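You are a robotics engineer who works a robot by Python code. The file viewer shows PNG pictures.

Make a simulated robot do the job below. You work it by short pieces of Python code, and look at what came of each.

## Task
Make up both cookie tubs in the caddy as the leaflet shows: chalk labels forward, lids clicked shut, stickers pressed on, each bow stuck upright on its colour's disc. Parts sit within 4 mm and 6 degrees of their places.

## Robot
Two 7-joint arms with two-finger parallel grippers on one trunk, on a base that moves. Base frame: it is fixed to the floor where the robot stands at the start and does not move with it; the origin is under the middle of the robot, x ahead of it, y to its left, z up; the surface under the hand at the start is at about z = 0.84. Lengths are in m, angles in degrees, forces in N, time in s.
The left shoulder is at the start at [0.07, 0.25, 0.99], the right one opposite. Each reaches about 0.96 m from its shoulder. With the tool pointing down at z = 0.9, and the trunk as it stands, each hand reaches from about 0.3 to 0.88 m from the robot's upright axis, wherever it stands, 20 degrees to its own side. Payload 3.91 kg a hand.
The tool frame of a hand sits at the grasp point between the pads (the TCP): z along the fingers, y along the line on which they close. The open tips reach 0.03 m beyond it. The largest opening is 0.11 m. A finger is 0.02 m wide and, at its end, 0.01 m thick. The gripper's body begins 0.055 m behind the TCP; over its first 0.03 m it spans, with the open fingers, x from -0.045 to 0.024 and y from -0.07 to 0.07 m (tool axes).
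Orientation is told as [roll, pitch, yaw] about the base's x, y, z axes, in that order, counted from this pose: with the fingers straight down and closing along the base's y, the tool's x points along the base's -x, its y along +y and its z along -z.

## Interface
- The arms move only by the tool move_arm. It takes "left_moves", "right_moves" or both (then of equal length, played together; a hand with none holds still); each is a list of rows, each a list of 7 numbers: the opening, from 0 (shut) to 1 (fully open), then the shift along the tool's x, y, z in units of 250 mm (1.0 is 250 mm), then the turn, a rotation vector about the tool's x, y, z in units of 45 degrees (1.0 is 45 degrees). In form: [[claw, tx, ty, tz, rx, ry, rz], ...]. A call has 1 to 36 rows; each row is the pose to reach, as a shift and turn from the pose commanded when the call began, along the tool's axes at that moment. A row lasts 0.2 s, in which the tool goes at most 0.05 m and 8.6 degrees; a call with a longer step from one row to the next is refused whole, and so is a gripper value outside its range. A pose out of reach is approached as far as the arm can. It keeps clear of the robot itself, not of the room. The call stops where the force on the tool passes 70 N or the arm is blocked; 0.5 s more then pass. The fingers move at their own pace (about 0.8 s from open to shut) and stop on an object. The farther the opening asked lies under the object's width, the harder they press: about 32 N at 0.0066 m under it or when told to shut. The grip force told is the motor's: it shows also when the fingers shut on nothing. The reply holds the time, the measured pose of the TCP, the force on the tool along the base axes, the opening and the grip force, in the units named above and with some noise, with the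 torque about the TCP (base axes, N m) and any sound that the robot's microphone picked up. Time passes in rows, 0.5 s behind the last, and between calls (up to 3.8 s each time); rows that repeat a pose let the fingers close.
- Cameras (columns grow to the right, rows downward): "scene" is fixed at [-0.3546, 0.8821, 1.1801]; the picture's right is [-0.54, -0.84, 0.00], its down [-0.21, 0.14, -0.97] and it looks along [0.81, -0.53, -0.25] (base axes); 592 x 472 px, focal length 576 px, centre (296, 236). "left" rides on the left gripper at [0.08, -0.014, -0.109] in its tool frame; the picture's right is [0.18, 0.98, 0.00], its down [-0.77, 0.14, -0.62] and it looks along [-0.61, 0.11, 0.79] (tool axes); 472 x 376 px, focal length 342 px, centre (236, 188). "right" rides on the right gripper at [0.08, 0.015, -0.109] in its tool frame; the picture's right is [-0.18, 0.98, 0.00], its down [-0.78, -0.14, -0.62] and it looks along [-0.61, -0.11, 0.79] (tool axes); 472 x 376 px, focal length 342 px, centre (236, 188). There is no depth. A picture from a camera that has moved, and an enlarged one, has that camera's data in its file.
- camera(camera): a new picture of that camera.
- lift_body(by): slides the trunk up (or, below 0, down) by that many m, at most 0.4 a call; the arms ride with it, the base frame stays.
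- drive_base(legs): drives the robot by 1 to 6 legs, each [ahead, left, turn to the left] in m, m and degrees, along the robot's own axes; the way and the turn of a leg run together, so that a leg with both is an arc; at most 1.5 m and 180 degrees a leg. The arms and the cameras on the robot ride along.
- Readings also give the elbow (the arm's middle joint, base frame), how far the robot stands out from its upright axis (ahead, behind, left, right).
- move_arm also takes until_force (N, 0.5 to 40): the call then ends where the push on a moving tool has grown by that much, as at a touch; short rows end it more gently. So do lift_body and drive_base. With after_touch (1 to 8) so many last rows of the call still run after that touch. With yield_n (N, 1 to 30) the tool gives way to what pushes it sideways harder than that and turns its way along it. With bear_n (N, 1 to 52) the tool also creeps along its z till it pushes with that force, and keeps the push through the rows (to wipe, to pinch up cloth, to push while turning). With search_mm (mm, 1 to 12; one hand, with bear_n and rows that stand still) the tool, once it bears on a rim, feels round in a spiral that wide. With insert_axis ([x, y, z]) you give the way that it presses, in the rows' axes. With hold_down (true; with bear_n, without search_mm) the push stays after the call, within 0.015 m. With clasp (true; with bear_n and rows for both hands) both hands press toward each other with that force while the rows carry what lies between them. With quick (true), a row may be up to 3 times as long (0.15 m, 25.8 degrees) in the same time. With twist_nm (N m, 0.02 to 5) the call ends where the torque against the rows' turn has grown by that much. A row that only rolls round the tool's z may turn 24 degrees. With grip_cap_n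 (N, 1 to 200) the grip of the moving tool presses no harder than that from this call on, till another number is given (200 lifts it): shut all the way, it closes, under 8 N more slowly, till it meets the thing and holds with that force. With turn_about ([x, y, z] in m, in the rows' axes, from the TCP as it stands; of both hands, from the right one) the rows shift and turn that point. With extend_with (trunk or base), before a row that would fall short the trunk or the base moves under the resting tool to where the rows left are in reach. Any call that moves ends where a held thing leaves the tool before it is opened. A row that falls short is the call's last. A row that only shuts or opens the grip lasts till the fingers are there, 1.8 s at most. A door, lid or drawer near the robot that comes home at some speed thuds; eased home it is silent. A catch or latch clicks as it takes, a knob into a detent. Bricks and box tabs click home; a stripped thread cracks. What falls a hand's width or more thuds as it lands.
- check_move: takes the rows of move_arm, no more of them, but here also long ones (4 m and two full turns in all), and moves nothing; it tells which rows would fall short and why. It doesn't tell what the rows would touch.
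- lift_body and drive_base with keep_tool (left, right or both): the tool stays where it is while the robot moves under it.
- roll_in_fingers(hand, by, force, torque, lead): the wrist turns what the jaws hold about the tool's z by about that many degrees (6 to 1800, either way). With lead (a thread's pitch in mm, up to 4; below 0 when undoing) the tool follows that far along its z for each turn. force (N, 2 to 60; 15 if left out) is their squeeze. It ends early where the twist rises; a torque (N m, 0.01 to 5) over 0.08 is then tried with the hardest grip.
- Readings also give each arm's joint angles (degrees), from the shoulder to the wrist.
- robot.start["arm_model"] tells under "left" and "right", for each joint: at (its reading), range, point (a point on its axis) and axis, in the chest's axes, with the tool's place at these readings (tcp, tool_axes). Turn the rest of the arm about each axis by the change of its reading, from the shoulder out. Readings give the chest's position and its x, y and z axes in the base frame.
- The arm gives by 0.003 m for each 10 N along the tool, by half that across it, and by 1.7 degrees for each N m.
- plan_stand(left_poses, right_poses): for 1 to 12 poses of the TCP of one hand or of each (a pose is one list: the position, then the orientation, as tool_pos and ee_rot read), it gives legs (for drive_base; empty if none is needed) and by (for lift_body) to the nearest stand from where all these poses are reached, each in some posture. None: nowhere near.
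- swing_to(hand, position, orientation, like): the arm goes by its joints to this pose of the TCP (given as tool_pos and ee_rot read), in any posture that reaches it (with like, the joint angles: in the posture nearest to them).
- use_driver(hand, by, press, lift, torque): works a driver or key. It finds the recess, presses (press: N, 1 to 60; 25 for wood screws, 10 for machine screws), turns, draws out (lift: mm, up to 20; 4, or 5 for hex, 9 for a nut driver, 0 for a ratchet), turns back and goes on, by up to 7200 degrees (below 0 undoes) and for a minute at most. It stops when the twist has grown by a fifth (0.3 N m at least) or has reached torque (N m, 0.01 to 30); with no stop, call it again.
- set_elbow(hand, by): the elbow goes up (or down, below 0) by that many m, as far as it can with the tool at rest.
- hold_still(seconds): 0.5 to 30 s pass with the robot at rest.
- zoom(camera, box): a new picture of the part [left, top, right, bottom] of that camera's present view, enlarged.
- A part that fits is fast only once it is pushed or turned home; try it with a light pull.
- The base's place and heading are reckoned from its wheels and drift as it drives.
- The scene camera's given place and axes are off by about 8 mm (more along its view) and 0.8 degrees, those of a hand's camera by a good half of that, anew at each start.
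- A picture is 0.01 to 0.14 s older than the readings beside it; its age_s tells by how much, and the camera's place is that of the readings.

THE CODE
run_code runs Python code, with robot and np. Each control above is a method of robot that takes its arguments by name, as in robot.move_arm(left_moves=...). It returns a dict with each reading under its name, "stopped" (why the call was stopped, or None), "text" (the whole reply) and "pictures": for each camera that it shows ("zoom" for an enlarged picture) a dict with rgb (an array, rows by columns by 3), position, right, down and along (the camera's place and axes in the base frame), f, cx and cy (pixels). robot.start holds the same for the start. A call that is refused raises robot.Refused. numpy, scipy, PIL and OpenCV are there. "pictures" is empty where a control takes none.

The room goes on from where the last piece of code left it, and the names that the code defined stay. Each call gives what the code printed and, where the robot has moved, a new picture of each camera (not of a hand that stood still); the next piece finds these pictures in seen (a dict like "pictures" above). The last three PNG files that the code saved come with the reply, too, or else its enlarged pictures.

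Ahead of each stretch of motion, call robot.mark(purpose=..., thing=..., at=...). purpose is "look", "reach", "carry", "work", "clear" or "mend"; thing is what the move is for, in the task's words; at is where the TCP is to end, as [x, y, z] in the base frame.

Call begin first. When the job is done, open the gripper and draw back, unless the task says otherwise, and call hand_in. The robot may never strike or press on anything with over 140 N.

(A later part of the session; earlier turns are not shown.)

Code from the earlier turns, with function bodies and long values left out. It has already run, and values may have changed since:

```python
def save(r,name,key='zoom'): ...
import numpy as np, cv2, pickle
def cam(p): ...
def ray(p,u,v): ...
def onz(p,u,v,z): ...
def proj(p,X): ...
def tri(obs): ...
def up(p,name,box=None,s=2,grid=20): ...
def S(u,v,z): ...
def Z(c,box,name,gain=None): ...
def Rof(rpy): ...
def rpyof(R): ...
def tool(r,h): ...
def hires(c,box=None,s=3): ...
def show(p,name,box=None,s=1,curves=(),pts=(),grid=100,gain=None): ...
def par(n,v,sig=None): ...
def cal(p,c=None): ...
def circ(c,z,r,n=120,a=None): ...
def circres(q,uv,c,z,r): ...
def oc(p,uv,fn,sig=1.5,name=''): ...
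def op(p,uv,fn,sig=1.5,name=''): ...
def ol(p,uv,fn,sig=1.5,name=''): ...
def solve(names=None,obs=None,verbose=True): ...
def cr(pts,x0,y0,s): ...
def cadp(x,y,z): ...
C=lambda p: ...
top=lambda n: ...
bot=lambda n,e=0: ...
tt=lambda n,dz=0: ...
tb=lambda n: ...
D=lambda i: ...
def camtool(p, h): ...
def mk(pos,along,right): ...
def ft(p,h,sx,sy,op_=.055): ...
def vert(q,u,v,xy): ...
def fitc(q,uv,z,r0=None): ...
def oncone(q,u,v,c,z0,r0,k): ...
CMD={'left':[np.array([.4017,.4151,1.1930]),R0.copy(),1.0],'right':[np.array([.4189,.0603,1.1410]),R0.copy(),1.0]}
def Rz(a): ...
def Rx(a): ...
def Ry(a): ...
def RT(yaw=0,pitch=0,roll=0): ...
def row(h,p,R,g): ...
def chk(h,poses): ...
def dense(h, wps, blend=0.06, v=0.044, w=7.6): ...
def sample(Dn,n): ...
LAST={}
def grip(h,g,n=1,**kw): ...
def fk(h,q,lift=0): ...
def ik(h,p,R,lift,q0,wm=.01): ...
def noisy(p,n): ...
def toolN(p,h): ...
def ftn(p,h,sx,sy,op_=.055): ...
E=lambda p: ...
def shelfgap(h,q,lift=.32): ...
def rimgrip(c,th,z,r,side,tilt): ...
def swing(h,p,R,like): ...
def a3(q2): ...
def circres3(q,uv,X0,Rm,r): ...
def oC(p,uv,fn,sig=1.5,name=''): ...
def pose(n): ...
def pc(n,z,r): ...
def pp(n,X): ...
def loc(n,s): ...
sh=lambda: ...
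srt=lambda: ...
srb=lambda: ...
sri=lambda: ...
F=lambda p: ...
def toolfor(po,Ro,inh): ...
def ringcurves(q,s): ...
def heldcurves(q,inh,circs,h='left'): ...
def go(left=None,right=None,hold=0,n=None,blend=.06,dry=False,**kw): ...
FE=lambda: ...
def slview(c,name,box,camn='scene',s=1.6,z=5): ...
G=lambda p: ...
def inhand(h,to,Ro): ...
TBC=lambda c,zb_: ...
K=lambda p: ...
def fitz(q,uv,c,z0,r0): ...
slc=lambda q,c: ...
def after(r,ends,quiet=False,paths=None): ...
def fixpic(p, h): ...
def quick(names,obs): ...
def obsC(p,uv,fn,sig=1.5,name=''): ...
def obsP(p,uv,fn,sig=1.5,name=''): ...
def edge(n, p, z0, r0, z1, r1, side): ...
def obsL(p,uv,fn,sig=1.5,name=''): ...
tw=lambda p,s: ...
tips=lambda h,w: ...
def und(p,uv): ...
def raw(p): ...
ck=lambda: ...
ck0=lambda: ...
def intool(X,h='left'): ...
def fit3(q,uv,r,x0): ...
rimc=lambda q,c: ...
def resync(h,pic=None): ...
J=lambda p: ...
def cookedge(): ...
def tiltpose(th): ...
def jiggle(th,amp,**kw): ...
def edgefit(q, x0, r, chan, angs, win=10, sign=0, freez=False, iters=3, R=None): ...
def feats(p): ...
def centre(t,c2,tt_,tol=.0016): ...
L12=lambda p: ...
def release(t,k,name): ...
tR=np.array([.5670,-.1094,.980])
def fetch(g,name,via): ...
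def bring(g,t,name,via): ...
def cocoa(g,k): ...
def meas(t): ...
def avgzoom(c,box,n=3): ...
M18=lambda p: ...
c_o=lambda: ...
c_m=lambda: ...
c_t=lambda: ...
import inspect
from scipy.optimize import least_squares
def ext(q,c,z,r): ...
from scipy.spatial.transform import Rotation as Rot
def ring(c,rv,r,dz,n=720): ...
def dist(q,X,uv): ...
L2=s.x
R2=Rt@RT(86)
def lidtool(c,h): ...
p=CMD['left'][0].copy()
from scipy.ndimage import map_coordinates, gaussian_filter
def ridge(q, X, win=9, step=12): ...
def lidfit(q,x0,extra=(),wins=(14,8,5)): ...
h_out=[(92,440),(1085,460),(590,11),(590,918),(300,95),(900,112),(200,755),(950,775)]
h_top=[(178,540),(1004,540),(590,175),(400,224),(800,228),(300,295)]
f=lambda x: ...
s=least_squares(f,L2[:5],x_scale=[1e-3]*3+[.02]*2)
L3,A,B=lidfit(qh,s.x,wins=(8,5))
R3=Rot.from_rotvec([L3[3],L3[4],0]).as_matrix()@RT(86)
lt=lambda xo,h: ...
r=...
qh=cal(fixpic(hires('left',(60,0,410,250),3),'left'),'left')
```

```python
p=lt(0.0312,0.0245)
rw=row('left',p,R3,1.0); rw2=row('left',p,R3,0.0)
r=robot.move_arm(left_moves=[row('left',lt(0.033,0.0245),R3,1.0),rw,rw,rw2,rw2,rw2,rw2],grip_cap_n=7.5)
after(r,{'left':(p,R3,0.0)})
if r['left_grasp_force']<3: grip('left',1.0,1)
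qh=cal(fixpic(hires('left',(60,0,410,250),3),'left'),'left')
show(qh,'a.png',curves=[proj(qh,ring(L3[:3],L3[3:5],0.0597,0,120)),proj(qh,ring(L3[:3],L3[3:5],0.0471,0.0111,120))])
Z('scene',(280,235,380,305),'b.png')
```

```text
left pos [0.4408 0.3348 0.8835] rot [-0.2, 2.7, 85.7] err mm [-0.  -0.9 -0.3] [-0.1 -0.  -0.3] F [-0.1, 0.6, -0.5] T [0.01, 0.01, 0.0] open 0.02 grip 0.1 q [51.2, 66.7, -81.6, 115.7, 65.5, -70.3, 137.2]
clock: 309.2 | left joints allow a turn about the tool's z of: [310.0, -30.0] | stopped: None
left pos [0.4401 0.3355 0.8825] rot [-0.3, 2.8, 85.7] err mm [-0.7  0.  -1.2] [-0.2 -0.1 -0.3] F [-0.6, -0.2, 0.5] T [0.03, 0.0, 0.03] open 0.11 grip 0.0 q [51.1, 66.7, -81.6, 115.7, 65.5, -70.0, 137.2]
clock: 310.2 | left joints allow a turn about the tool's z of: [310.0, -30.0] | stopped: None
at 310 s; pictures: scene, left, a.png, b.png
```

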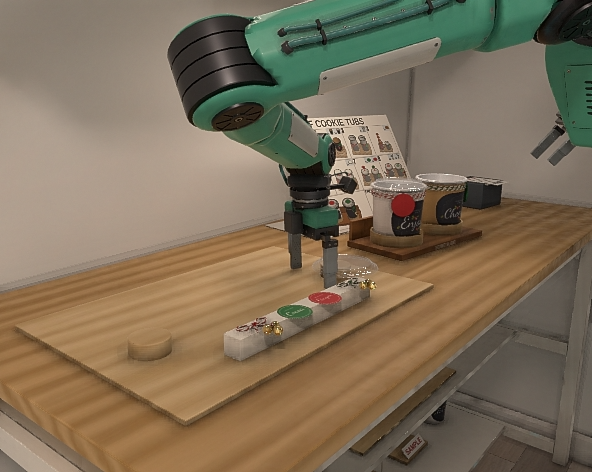

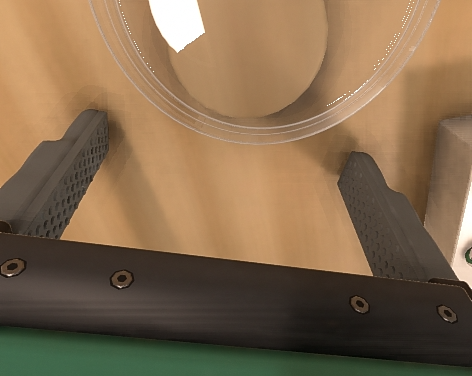

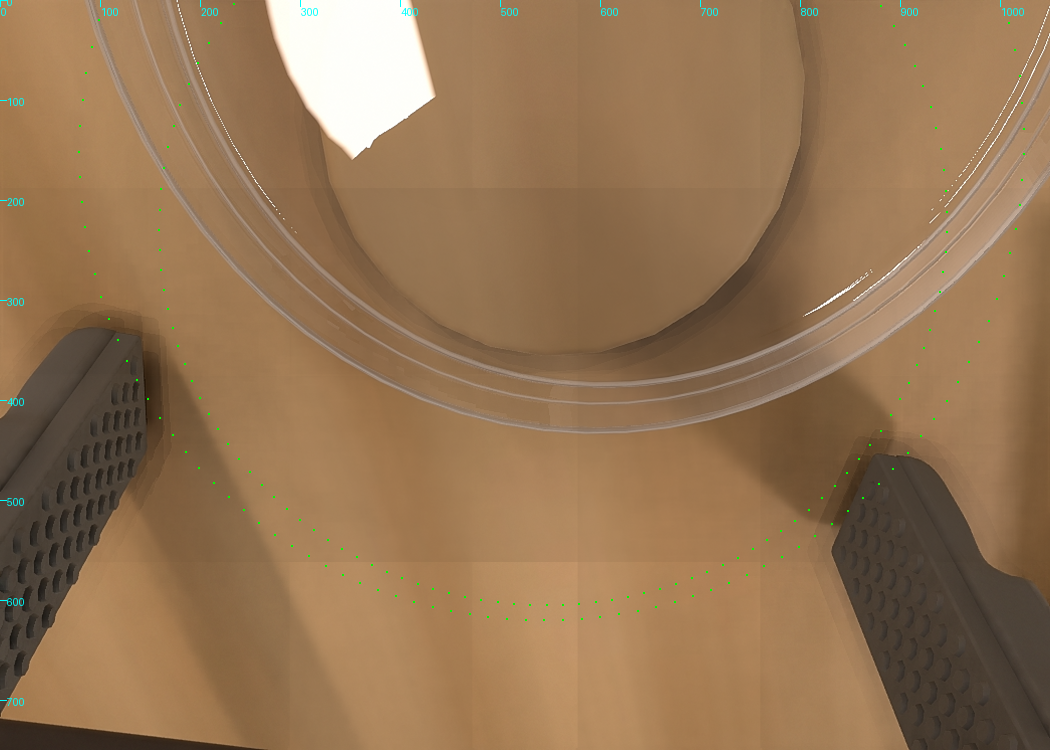

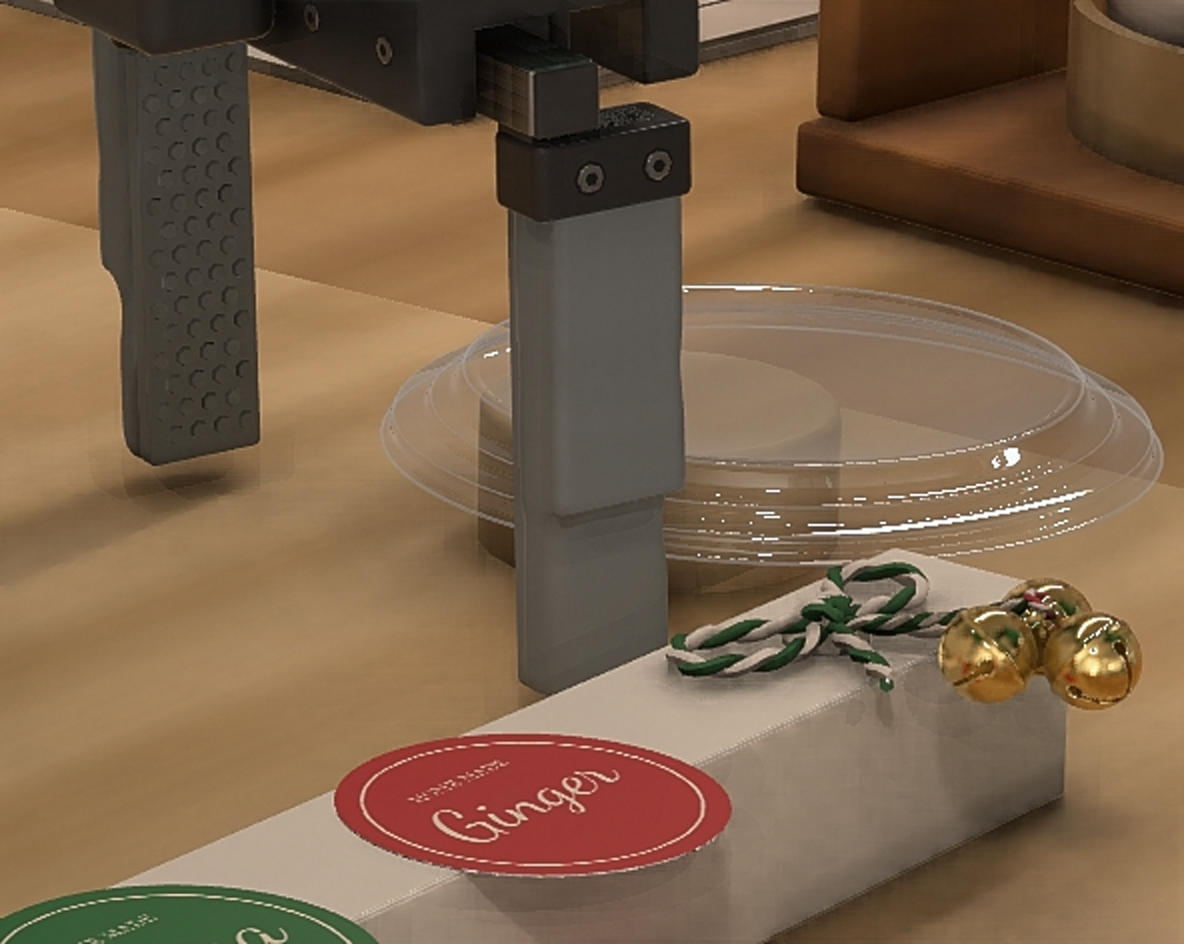

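```python
h_out=[(89,8),(150,170),(300,345),(450,413),(600,432),(750,409),(900,338),(1040,192)]
h_top=[(600,385),(400,338),(800,334),(250,200),(1000,133)]
qs=cal(hires('scene',(300,245,390,295),12),'scene')
f=lambda x:np.r_[dist(qh,ring(x[:3],[0,0],0.0597,0.0003),h_out),dist(qh,ring(x[:3],[0,0],0.0471,0.0111),h_top),(x[2]-0.8614)/0.0002]
s=least_squares(f,[0.436,0.266,0.8614],x_scale=1e-3);print(s.x,np.round(s.fun,1))
L4=np.r_[s.x,0,0]
show(qs,'a.png',curves=[proj(qs,ring(L4[:3],[0,0],0.0597,0,120)),proj(qs,ring(L4[:3],[0,0],0.0471,0.0111,120))])
pk=[(318,100),(400,298),(560,353),(700,305),(803,100)]
s2=least_squares(lambda x:dist(qh,ring([x[0],x[1],0.8675],[0,0],x[2],0),pk),[0.44,0.28,0.026],x_scale=1e-3);print(s2.x,s2.fun)
q5=hires('scene',(366,172,396,192),36)
show(q5,'b.png')
```

```text
[0.4364 0.2668 0.8611] [ 6.3 -2.5 -6.6  2.   4.6  0.1 -8.2 -5.9  4.  -1.7  2.8 -1.4  7.5 -1.3]
[0.4402 0.2841 0.0277] [ 1.0832 -2.6961  2.2914 -0.2326 -0.4531]
at 310 s; pictures: a.png, b.png
```

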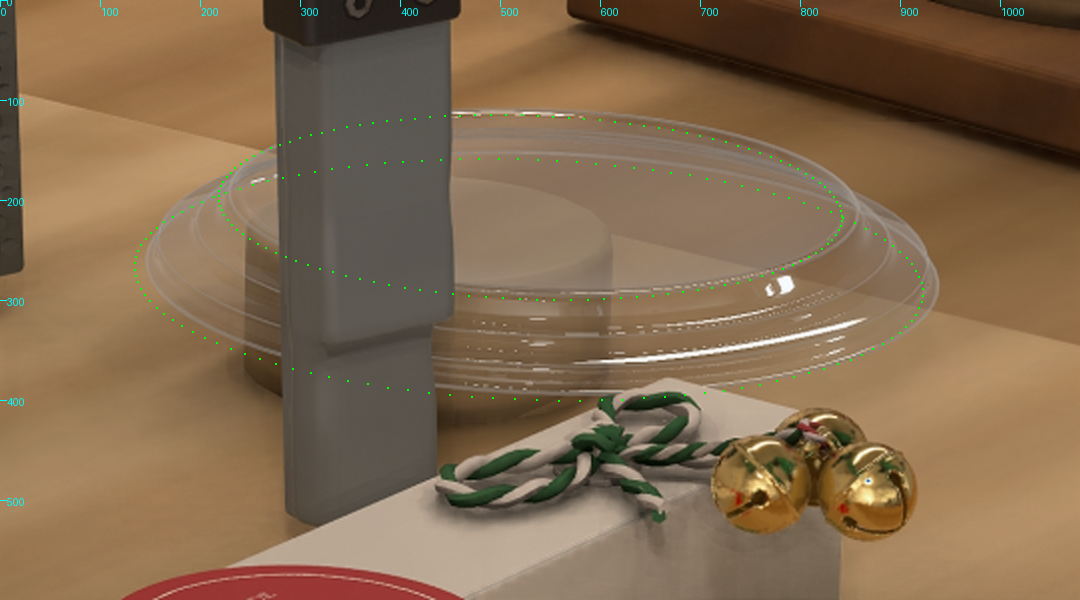

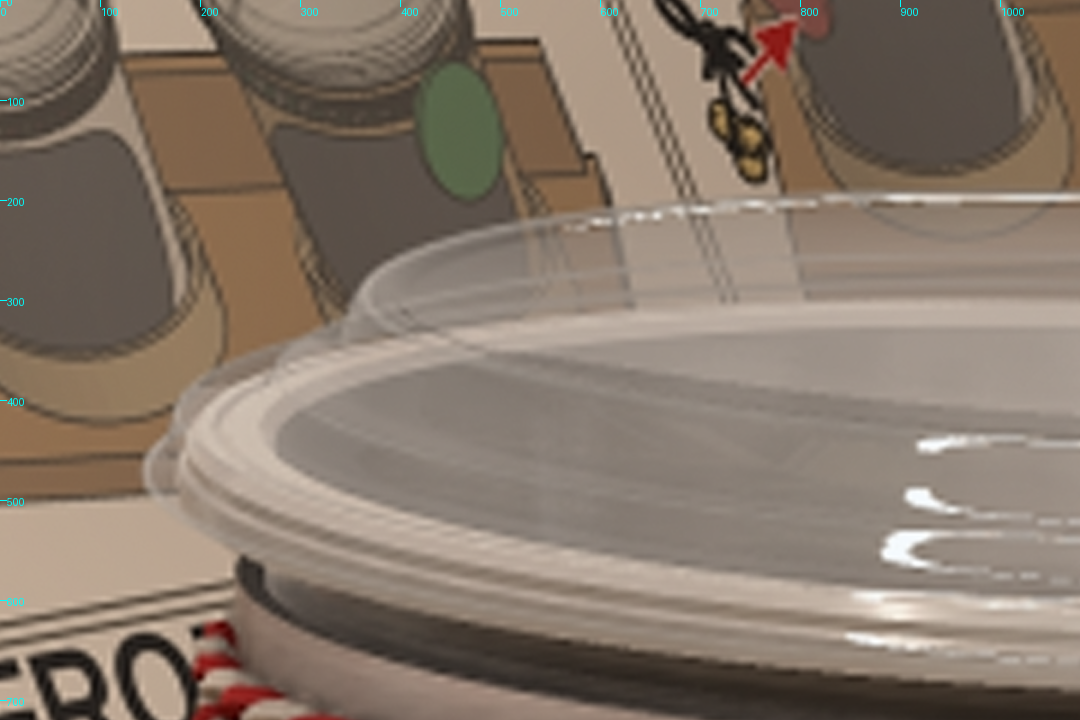

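```python
R4=RT(80)
c4=np.array([0.4360,0.2655])
robot.mark(purpose='mend',thing='second lid',at=[c4[0],c4[1],0.898])
p=CMD['left'][0]
r=go(left=[(np.array([p[0],p[1]-0.006,0.913]),RT(84),0.96,0.5),(np.r_[c4,0.911],R4,0.925,0.5)],blend=0.012)
qh=cal(fixpic(hires('left',(90,0,380,250),4),'left'),'left')
L4,A,B=lidfit(qh,np.r_[c4,0.8614,0,0])
show(qh,'a.png',curves=[proj(qh,ring(L4[:3],L4[3:5],0.0597,0,120)),proj(qh,ring(L4[:3],L4[3:5],0.0471,0.0111,120))],pts=np.r_[A,B])
print(intool(L4[:3]))
```

```text
left pos [0.4363 0.2669 0.9104] rot [0.0, 0.1, 79.8] err mm [ 0.3  1.4 -0.6] [-0.1  0.  -0.2] F [-0.3, -0.7, -0.1] T [0.02, 0.03, -0.02] open 0.1038 grip 0.0 q [55.0, 59.0, -82.8, 120.9, 62.7, -79.6, 143.2]
clock: 313.4 | left joints allow a turn about the tool's z of: [320.0, -30.0] | stopped: None
lid [0.4363 0.2647 0.8611] [ 0.304  -0.1025] 52 59 med 1.3268320675127971
[ 0.001  -0.0005  0.0498]
at 313 s; pictures: scene, left, a.png
```

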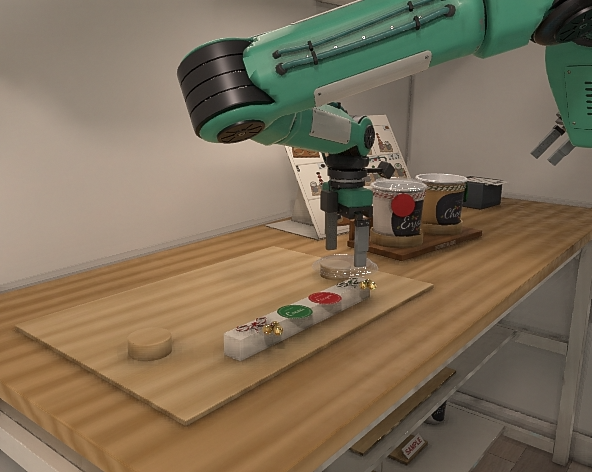

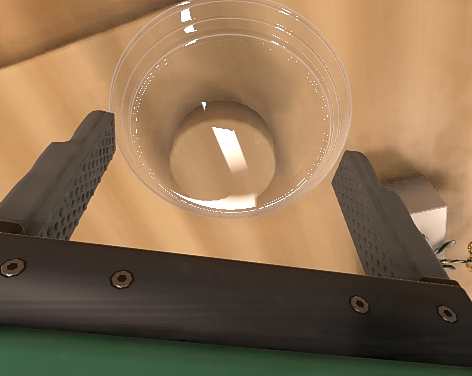

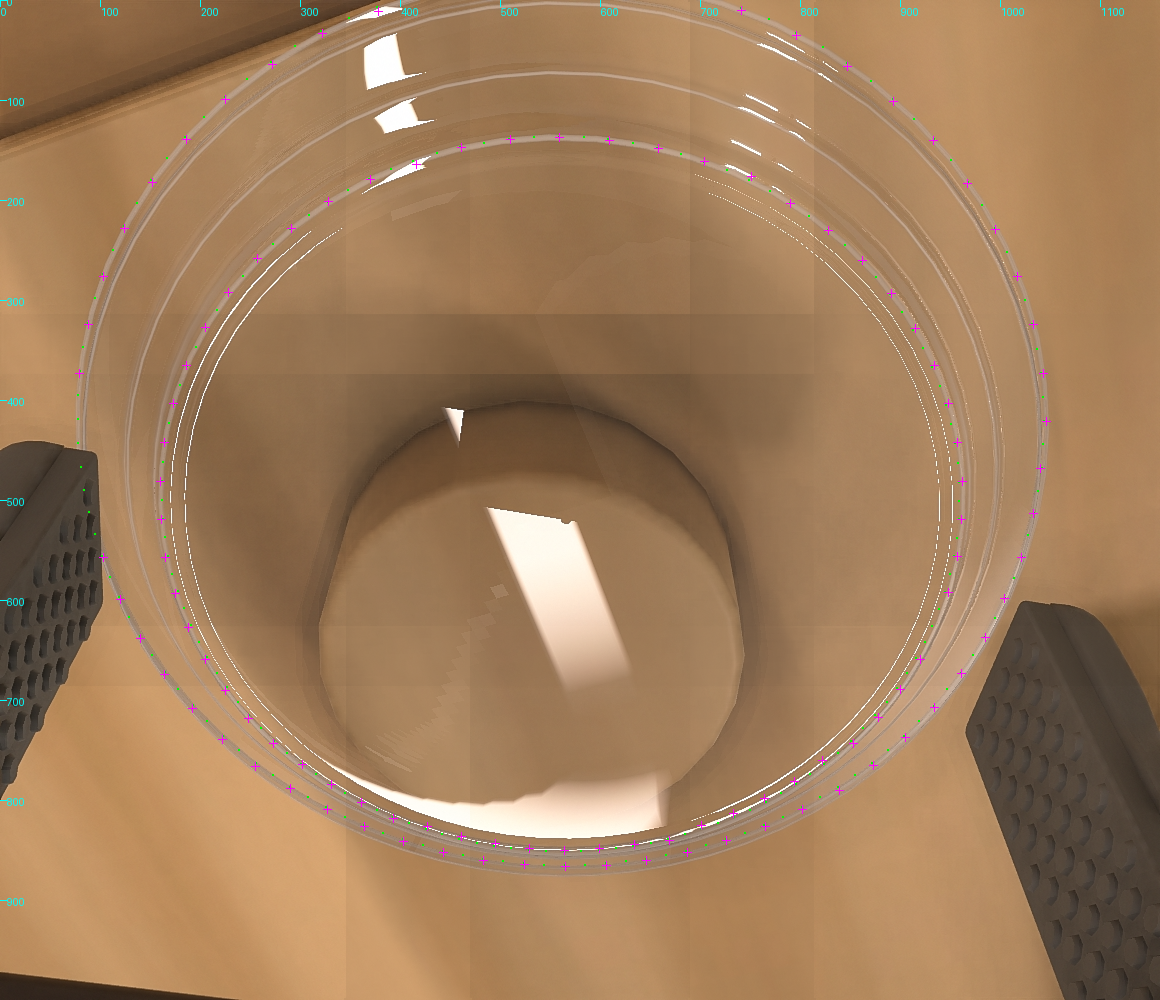

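```python
p=np.r_[L4[:2]+[0.0001,0.0003],L4[2]+0.0360]
r=go(left=[(p+[0,0,0.004],R4,0.91,0.12),(p,R4,0.91,0.04)],blend=0.001,hold=2)
qh=cal(fixpic(hires('left',(90,0,380,250),4),'left'),'left')
La,A,B=lidfit(qh,L4);print(intool(La[:3]))
show(qh,'c.png')
rw2=row('left',p,R4,0.0)
r=robot.move_arm(left_moves=[rw2]*4,grip_cap_n=12)
after(r,{'left':(p,R4,0.0)})
if not 0.095<r['left_opening']<0.099:
    r=go(left=[(p+[0,0,0.010],R4,0.94,0.2)])
qh=cal(fixpic(hires('left',(90,0,380,250),4),'left'),'left')
Lb,A,B=lidfit(qh,La);print(intool(Lb[:3]))
show(qh,'a.png')
Z('scene',(300,235,390,302),'b.png')
```

```text
left pos [0.4362 0.2654 0.9   ] rot [0.0, 0.1, 79.8] err mm [-0.2  0.4  2.9] [-0.1  0.  -0.2] F [-2.0, 0.5, 7.6] T [0.0, -0.03, 0.02] open 0.101 grip 0.5 q [54.0, 58.4, -83.1, 119.8, 61.5, -78.6, 143.0]
clock: 315.1 | left joints allow a turn about the tool's z of: [330.0, -30.0] | stopped: None
lid [0.4368 0.2648 0.8585] [ 0.5486 -0.2953] 54 60 med 1.670694069827265
[ 0.0001 -0.0003  0.0387]
left pos [0.4368 0.2644 0.8994] rot [-0.1, 0.1, 79.9] err mm [ 0.4 -0.6  2.3] [-0.1 -0.1 -0.1] F [-1.2, 0.7, 7.4] T [0.01, 0.01, -0.01] open 0.0974 grip 9.7 q [54.0, 58.4, -83.1, 119.8, 61.6, -78.7, 143.1]
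clock: 316.8 | left joints allow a turn about the tool's z of: [330.0, -30.0] | stopped: None
lid [0.4366 0.265  0.8578] [ 0.5202 -0.239 ] 52 60 med 1.4663365525797598
[ 0.     -0.0002  0.0393]
at 317 s; pictures: scene, left, c.png, a.png, b.png
```

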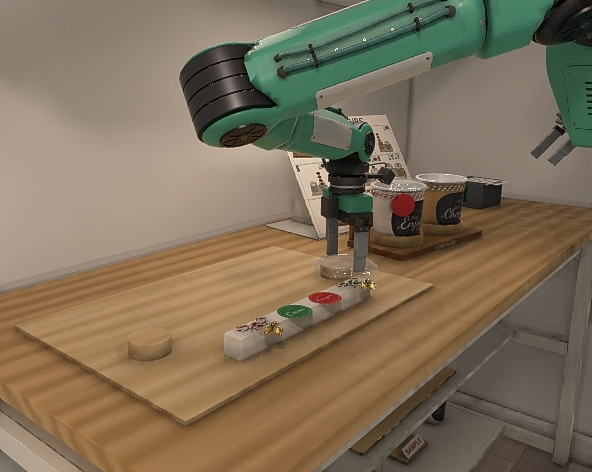

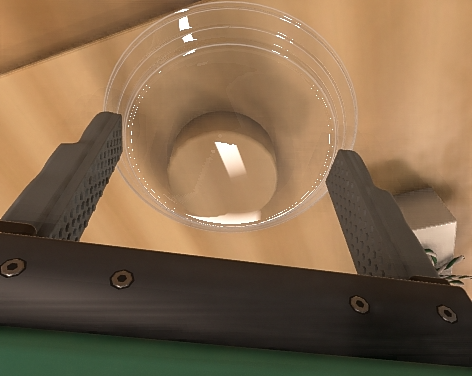

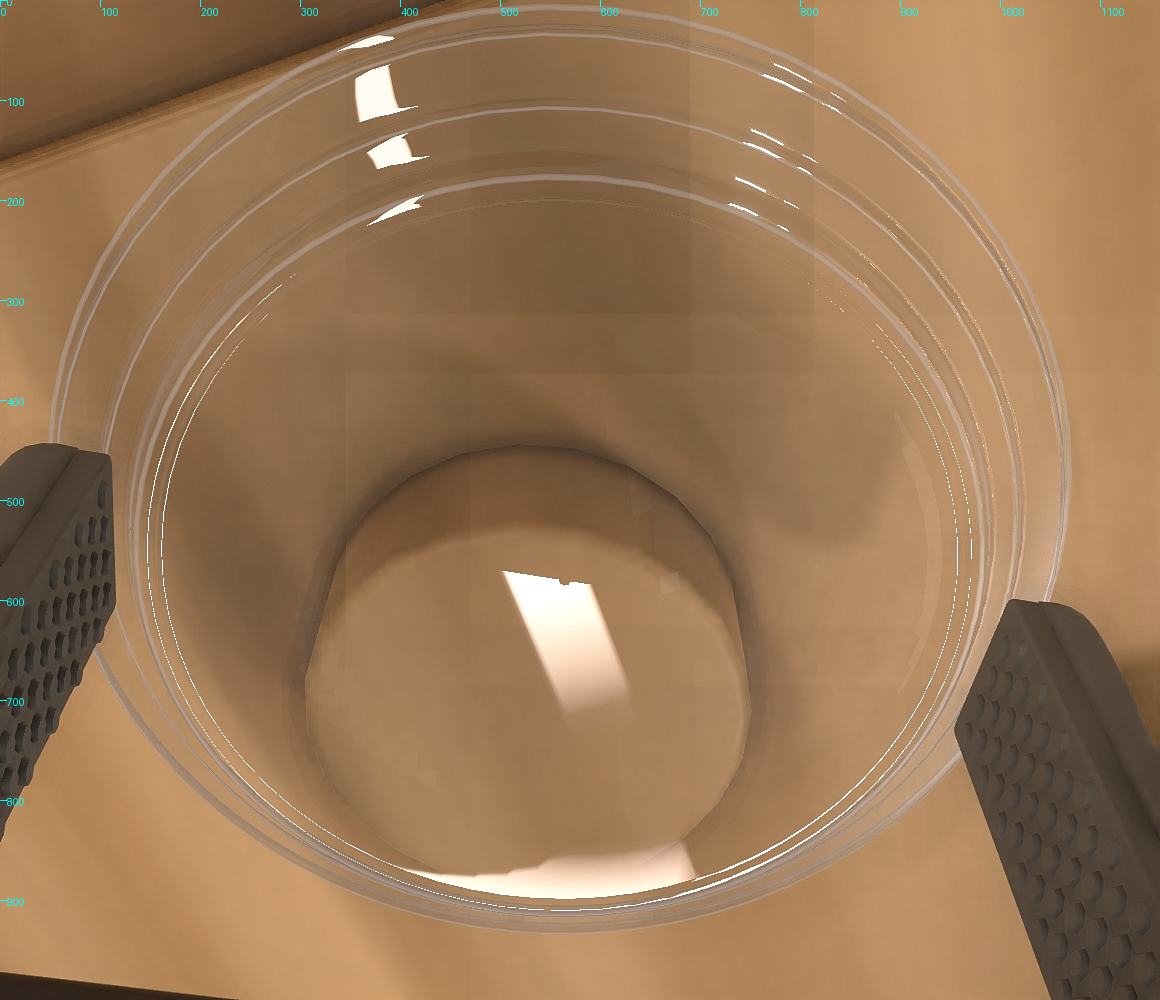

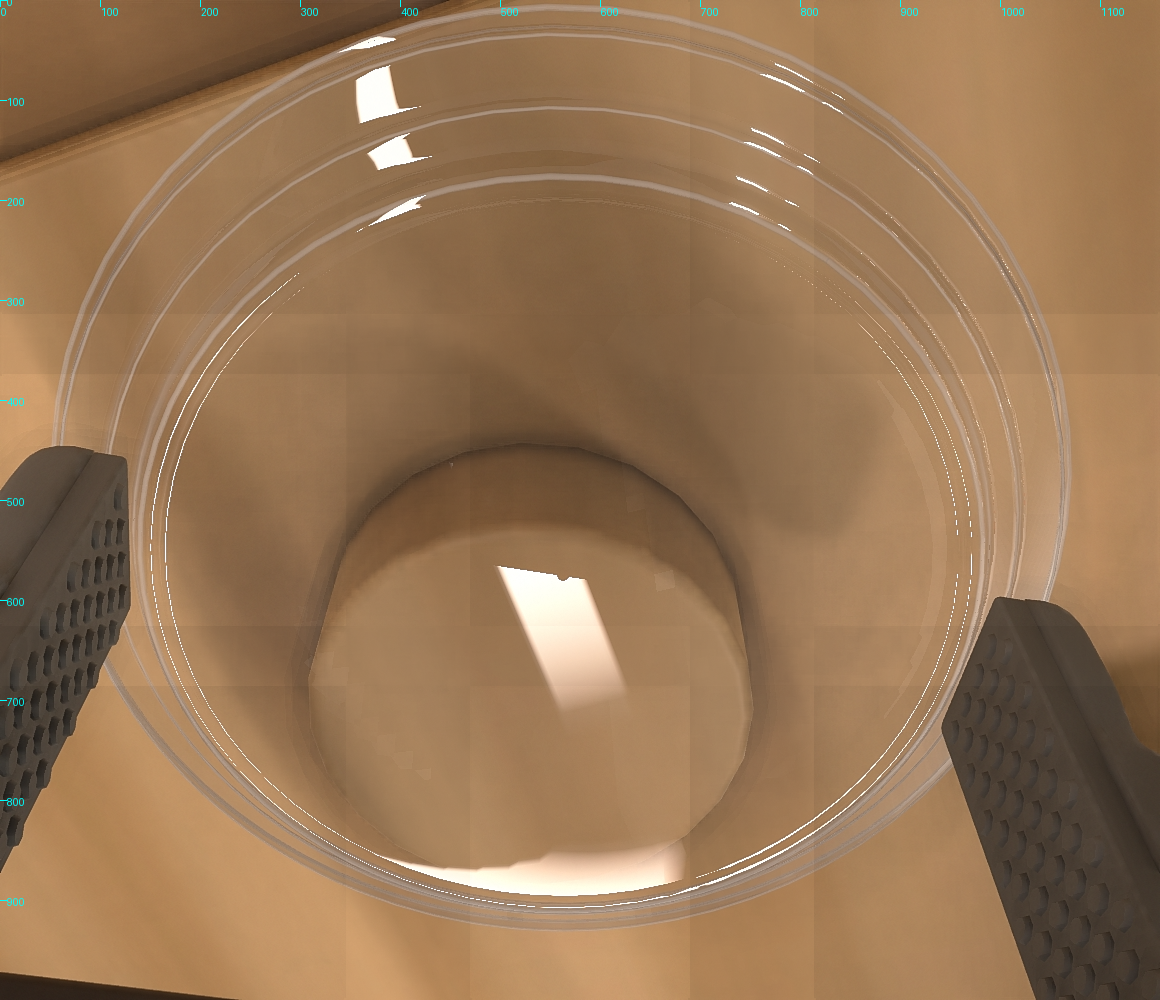

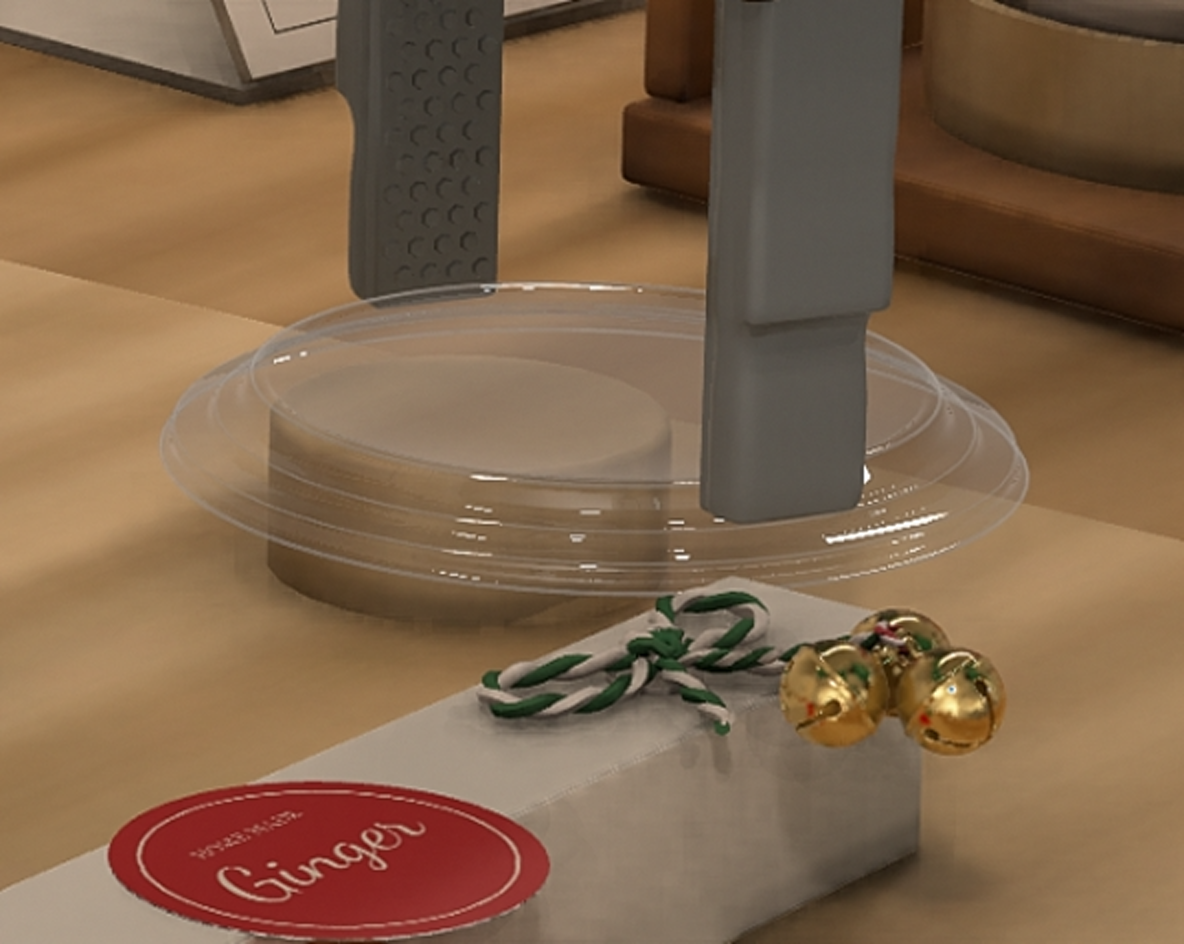

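```python
robot.mark(purpose='carry',thing='second lid',at=[tR[0],tR[1],1.016])
p=CMD['left'][0].copy()
r=go(left=[(p+[0,0,0.0038],R4,0.0,0.018)],hold=1)
if r['stopped']: grip('left',0.94,1)
qh=cal(fixpic(hires('left',(90,0,380,250),4),'left'),'left')
Lc,A,B=lidfit(qh,Lb+np.array([0,0,0.0038,0,0]));print(intool(Lc[:3]))
show(qh,'a.png')
Z('scene',(300,235,390,302),'b.png')
```

```text
left pos [0.4374 0.265  0.9027] rot [0.0, 0.0, 79.8] err mm [0. 0. 0.] [0. 0. 0.] F [0.7, -0.1, 1.4] T [0.02, 0.06, 0.01] open 0.0856 grip 2.4 q [54.2, 58.3, -82.8, 120.0, 61.8, -79.2, 143.1]
clock: 319.0 | left joints allow a turn about the tool's z of: [320.0, -30.0] | stopped in row 8 (left hand): the held thing left the tool; the commanded pose is now the measured one | stopped: stopped in row 8 (left hand): the held thing left the tool; the commanded pose is now the measured one
cmd now left [0.4374 0.265  0.9027] off line 0.002
left pos [0.4362 0.2656 0.9017] rot [0.1, -0.1, 79.9] err mm [-1.2  0.6 -1. ] [0.1 0.1 0.1] F [0.2, -0.5, -0.4] T [0.01, -0.02, 0.03] open 0.1031 grip 0.0 q [54.2, 58.3, -82.8, 120.0, 61.9, -79.4, 143.1]
clock: 319.9 | left joints allow a turn about the tool's z of: [320.0, -30.0] | stopped: None
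lid [0.4357 0.2663 0.8595] [3.358  2.0335] 24 12 med 1.7384081303371952
[-0.0008  0.0011  0.0428]
at 320 s; pictures: scene, left, a.png, b.png
```

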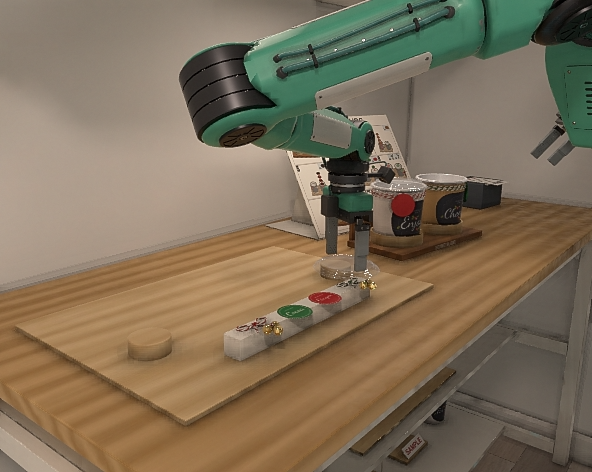

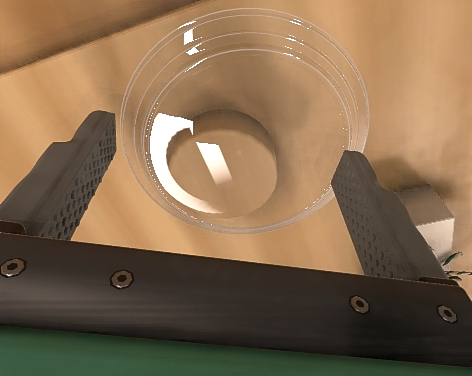

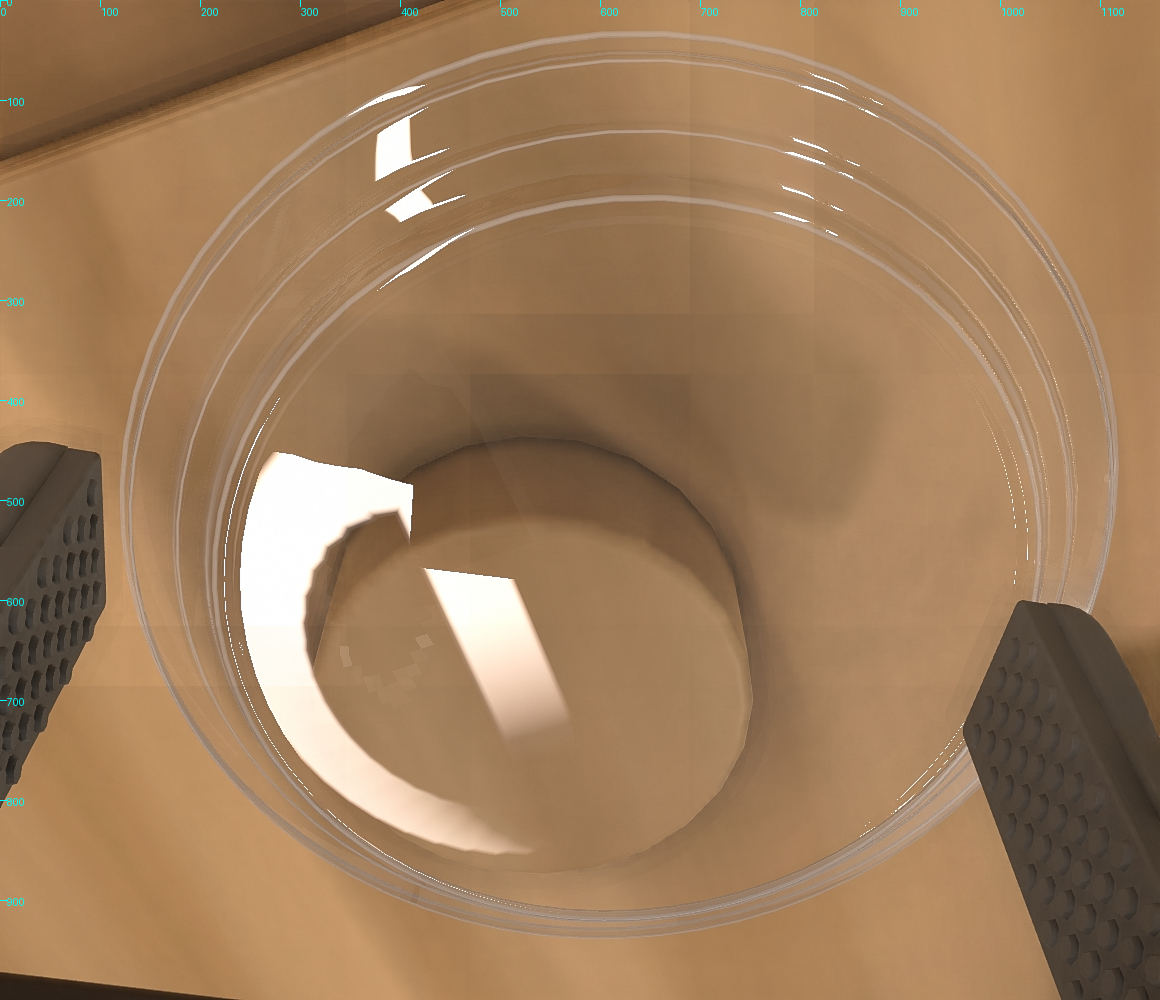

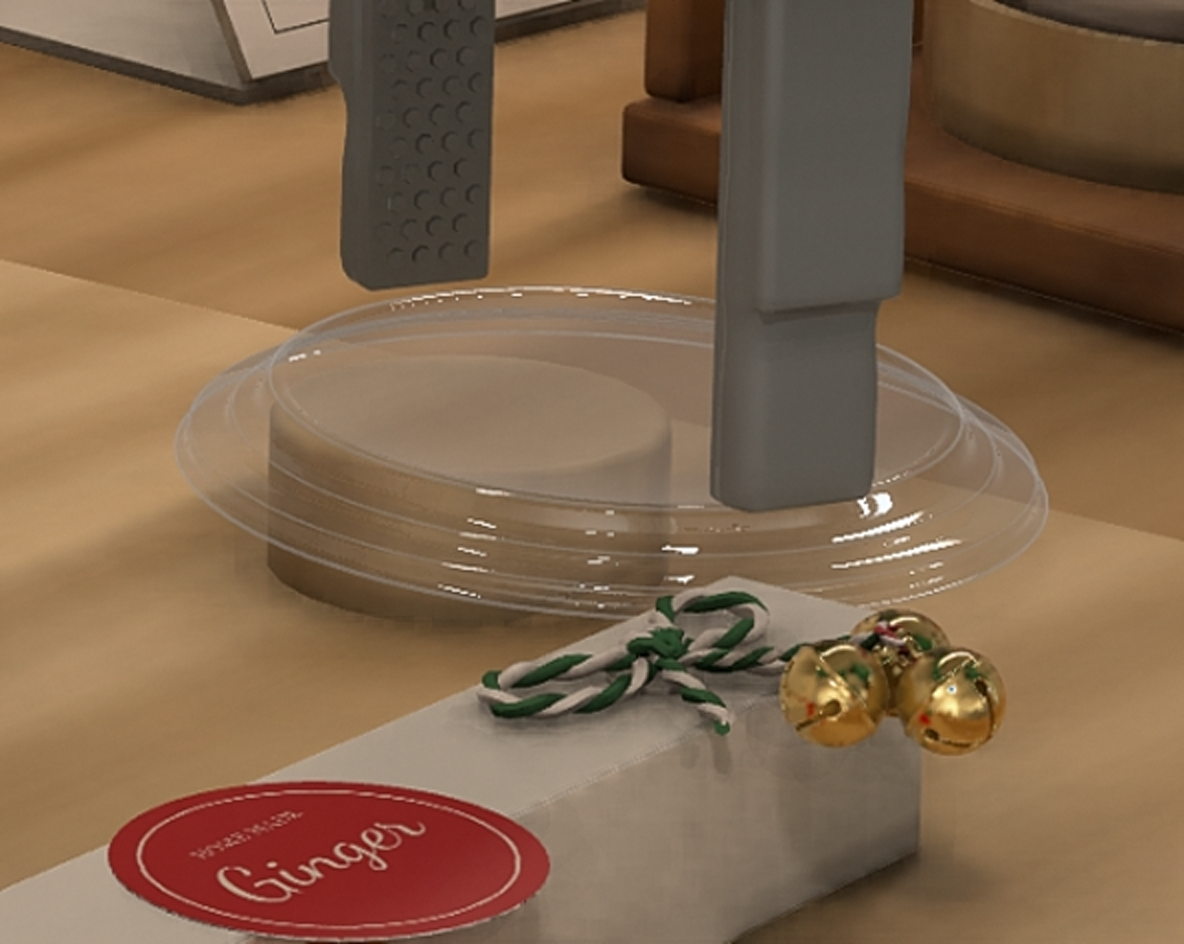

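```python
h_out=[(122,500),(1116,455),(635,33),(600,937),(300,160),(900,95),(200,745),(900,848)]
h_top=[(214,580),(1040,560),(640,197),(400,272),(900,280),(300,380)]
f=lambda x:np.r_[dist(qh,ring(x[:3],x[3:5],0.0597,0.0003),h_out),dist(qh,ring(x[:3],x[3:5],0.0471,0.0111),h_top)]
s=least_squares(f,L4,x_scale=[1e-3]*3+[.02]*2);print(s.x,np.round(s.fun,1))
L5,A,B=lidfit(qh,s.x,wins=(8,5))
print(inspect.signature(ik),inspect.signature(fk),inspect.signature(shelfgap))
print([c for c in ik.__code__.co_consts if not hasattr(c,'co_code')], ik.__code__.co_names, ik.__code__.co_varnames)
am=robot.start['arm_model']
for h in ('left','right'): print(h,[ (j['range']) for j in am[h]['joints']] if 'joints' in am[h] else am[h])
print(ik('right',CMD['right'][0],CMD['right'][1],q0=LAST['right_joint angles']))
print(fk('right',LAST['right_joint angles']))
```

```text
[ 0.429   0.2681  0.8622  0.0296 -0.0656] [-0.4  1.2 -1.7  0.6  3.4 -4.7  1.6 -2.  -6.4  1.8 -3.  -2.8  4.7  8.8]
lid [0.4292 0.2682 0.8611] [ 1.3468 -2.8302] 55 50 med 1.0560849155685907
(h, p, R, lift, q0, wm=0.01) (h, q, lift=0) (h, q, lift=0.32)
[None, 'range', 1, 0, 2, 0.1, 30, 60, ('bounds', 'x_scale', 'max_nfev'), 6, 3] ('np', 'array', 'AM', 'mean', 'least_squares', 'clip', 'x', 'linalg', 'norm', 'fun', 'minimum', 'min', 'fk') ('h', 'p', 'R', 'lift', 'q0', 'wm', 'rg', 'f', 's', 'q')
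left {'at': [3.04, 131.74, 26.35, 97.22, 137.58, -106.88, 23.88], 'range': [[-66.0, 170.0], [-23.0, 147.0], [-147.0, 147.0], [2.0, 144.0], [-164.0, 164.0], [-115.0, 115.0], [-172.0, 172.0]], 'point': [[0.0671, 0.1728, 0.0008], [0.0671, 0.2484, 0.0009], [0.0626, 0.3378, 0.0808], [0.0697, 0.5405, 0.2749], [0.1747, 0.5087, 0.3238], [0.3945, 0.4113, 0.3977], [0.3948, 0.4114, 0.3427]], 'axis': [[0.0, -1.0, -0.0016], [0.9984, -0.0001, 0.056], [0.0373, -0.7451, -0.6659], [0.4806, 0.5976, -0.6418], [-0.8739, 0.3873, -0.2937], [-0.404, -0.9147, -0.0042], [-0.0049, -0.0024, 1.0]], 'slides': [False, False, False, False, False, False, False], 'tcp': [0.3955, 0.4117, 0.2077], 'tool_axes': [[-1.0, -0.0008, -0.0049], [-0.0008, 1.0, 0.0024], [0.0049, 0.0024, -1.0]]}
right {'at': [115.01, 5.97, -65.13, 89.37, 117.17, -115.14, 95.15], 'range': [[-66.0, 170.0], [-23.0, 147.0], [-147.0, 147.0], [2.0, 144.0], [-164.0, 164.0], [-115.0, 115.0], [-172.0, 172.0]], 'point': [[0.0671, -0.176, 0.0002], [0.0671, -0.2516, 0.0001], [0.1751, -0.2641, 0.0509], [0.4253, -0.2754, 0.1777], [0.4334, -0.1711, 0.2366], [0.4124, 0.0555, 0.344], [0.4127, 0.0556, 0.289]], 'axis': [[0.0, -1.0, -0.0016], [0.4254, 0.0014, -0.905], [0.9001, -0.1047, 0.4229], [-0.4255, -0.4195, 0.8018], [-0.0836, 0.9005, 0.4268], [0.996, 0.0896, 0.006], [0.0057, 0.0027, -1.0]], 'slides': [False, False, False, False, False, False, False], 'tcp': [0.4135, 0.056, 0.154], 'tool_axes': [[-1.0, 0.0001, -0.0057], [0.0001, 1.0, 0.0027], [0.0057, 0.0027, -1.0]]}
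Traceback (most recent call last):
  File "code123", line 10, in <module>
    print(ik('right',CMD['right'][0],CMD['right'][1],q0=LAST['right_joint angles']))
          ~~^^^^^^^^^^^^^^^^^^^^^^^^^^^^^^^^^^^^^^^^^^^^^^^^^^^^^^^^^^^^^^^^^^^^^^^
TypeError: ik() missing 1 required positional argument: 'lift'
at 320 s; pictures: none, as the robot has not moved
```

```python
qR=np.array(LAST['right_joint angles']);qL=np.array(LAST['left_joint angles'])
print(ik('right',CMD['right'][0],CMD['right'][1],0.32,qR))
print(fk('right',qR,0.32))
cL=L5[:3].copy(); cT=np.array([0.5675,-0.110,0.979])
def poses(c,psi,tilt=0,d=0.0645):
    u=np.array([np.cos(np.radians(psi)),np.sin(np.radians(psi)),0])
    RR=RT(psi,-tilt);RL=RT(psi-180,-tilt)
    return (c+u*d-RL[:,2]*0.024,RL),(c-u*d-RR[:,2]*0.024,RR)
for lift in (0.32,0.2):
  for dy in (0,0.06,0.12,0.18):
    for psi in (90,60,30):
        out=[]
        for c in (cL,cT):
            (pl,Rl),(pr,Rr)=poses(c-[0,dy,0],psi)
            a=ik('left',pl,Rl,lift,qL*np.r_[np.ones(6),0]);b=ik('right',pr,Rr,lift,np.array([75,20,-85,100,75,-90,30.]))
            out.append((a[1:-1],b[1:-1]))
        print(lift,dy,psi,[np.round(np.array([o[0],o[1]],dtype=object).astype(float),3).tolist() for o in out] if all(np.isscalar(v) for v in a[1:-1]) else out)
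```

```text
(array([ 20.3866,  86.3043, -42.6109, 138.1673,  70.6838, -38.0914,   0.2469]), np.float64(8.675668735305342e-05), np.float64(5.83266295020556), array([ 0.0986, -0.6495,  1.2783]))
(array([ 0.4079, -0.2824,  1.061 ]), array([[-0.4692, -0.79  ,  0.3948],
       [-0.6058,  0.6132,  0.507 ],
       [-0.6426, -0.0013, -0.7663]]), [array([ 0.0711, -0.1756,  1.3101]), array([ 0.0711, -0.2512,  1.3101]), array([ 0.0739, -0.3712,  1.3091]), array([ 0.0989, -0.6506,  1.2993]), array([ 0.1835, -0.5723,  1.2658]), array([ 0.3329, -0.3787,  1.2066]), array([ 0.3546, -0.3508,  1.1644])])
0.32 0 90 [[[0.0, 26.873], [0.0, 13.083]], [[0.0, 33.833], [0.0, 34.792]]]
0.32 0 60 [[[0.0, 31.519], [0.0, 11.933]], [[0.0, 31.182], [0.0, 34.773]]]
0.32 0 30 [[[0.0, 34.715], [0.0, 8.494]], [[0.0, 26.518], [0.0, 32.793]]]
0.32 0.06 90 [[[0.0, 25.528], [0.0, 21.574]], [[0.0, 25.511], [0.0, 34.53]]]
0.32 0.06 60 [[[0.0, 30.423], [0.0, 20.276]], [[0.0, 22.762], [0.0, 34.418]]]
0.32 0.06 30 [[[0.0, 34.2], [0.0, 16.824]], [[0.0, 17.712], [0.0, 30.889]]]
0.32 0.12 90 [[[0.0, 25.68], [0.0, 29.936]], [[0.0, 16.815], [0.0, 34.38]]]
0.32 0.12 60 [[[0.0, 30.781], [0.0, 28.558]], [[0.0, 13.682], [0.0, 34.238]]]
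0.32 0.12 30 [[[0.0, 35.114], [0.0, 24.997]], [[0.0, 7.682], [0.0, 30.429]]]
0.32 0.18 90 [[[0.0, 27.326], [0.0, 35.442]], [[0.0, 7.268], [0.0, 34.394]]]
0.32 0.18 60 [[[0.0, 32.585], [0.0, 34.679]], [[0.0, 3.135], [0.0, 34.294]]]
0.32 0.18 30 [[[0.0, 37.391], [0.0, 33.433]], [[0.09, 0.0], [0.0, 31.425]]]
0.2 0 90 [[[0.0, 17.867], [0.0, 13.073]], [[0.0, 31.89], [0.0, 30.588]]]
0.2 0 60 [[[0.0, 22.833], [0.0, 11.37]], [[0.0, 30.83], [0.0, 30.989]]]
0.2 0 30 [[[0.0, 26.201], [0.0, 7.601]], [[0.0, 27.244], [0.0, 30.033]]]
0.2 0.06 90 [[[0.0, 16.412], [0.0, 21.344]], [[0.0, 26.032], [0.0, 29.436]]]
0.2 0.06 60 [[[0.0, 21.669], [0.0, 19.493]], [[0.0, 23.417], [0.0, 29.619]]]
0.2 0.06 30 [[[0.0, 25.66], [0.0, 15.643]], [[0.0, 18.563], [0.0, 28.1]]]
0.2 0.12 90 [[[0.0, 16.577], [0.0, 29.659]], [[0.0, 17.401], [0.0, 28.198]]]
0.2 0.12 60 [[[0.0, 22.05], [0.0, 27.7]], [[0.0, 14.485], [0.0, 28.157]]]
0.2 0.12 30 [[[0.0, 26.619], [0.0, 23.677]], [[0.0, 8.857], [0.0, 27.633]]]
0.2 0.18 90 [[[0.0, 18.356], [0.0, 32.272]], [[0.0, 8.048], [0.0, 27.0]]]
0.2 0.18 60 [[[0.0, 23.961], [0.0, 28.778]], [[0.0, 4.334], [0.0, 26.747]]]
0.2 0.18 30 [[[0.0, 29.047], [0.0, 28.593]], [[0.06, 0.0], [0.0, 26.963]]]
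at 320 s; pictures: none, as the robot has not moved
```

```python
def chk2(L,R):
    r=robot.check_move(left_moves=[row('left',p,Rm,0.45) for p,Rm in L],right_moves=[row('right',p,Rm,0.45) for p,Rm in R])
    return r['text']
for psi in (90,75,60,45):
  for tilt in (0,8):
    (pl,Rl),(pr,Rr)=poses(cL,psi,tilt);(pl2,_),(pr2,_)=poses(cT,psi,tilt)
    u=np.array([np.cos(np.radians(psi)),np.sin(np.radians(psi)),0]);up=np.array([0,0,1.])
    L=[(pl+up*0.07,RT(psi-100)),(pl+u*0.02+up*0.05,Rl),(pl+u*0.01,Rl),(pl,Rl),(pl+up*0.14,Rl),(pl2+up*0.04,Rl),(pl2,Rl)]
    R=[(np.array([0.37,-0.05,1.05]),RT(psi,-20)),(pr-u*0.02+up*0.08,Rr),(pr-u*0.01,Rr),(pr,Rr),(pr+up*0.14,Rr),(pr2+up*0.04,Rr),(pr2,Rr)]
    print(psi,tilt,chk2(L,R)[:600])
```

```text
90 0 every row is in reach
90 8 every row is in reach
75 0 left hand would fall short: row 2, 3, 4, 5, 6, 7 (row 2: joint 6, 7 at its end (1 is at the shoulder); short by 0.01 m and 110.0 degrees; another posture of the arm reaches the last pose; with extend_with the robot looks for a place from which the rows are in reach)
75 8 left hand would fall short: row 2, 3, 4, 5, 6, 7 (row 2: joint 6, 7 at its end (1 is at the shoulder); short by 0.01 m and 114.0 degrees; another posture of the arm reaches the last pose; with extend_with the robot looks for a place from which the rows are in reach)
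60 0 left hand would fall short: row 2, 3, 4, 5, 6, 7 (row 2: joint 6, 7 at its end (1 is at the shoulder); short by 0.007 m and 94.0 degrees; another posture of the arm reaches the last pose; with extend_with the robot looks for a place from which the rows are in reach)
60 8 left hand would fall short: row 2, 3, 4, 5, 6, 7 (row 2: joint 6, 7 at its end (1 is at the shoulder); short by 0.008 m and 99.0 degrees; another posture of the arm reaches the last pose; with extend_with the robot looks for a place from which the rows are in reach)
45 0 left hand would fall short: row 2, 3, 4, 5, 6, 7 (row 2: joint 6, 7 at its end (1 is at the shoulder); short by 0.007 m and 80.0 degrees; another posture of the arm reaches the last pose; with extend_with the robot looks for a place from which the rows are in reach)
right hand would fall short: row 1 (row 1: joint 4 at its end (1 is at the shoulder); short by 0.154 m and 14.0 degrees; another posture of the arm reaches the last pose; with extend_with the robot looks for a place from which the rows are in reach)
45 8 left hand would fall short: row 2, 3, 4, 5, 6, 7 (row 2: joint 6, 7 at its end (1 is at the shoulder); short by 0.006 m and 85.0 degrees; another posture of the arm reaches the last pose; with extend_with the robot looks for a place from which the rows are in reach)
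right hand would fall short: row 1 (row 1: joint 4 at its end (1 is at the shoulder); short by 0.154 m and 14.0 degrees; another posture of the arm reaches the last pose; with extend_with the robot looks for a place from which the rows are in reach)
at 320 s; pictures: scene
```

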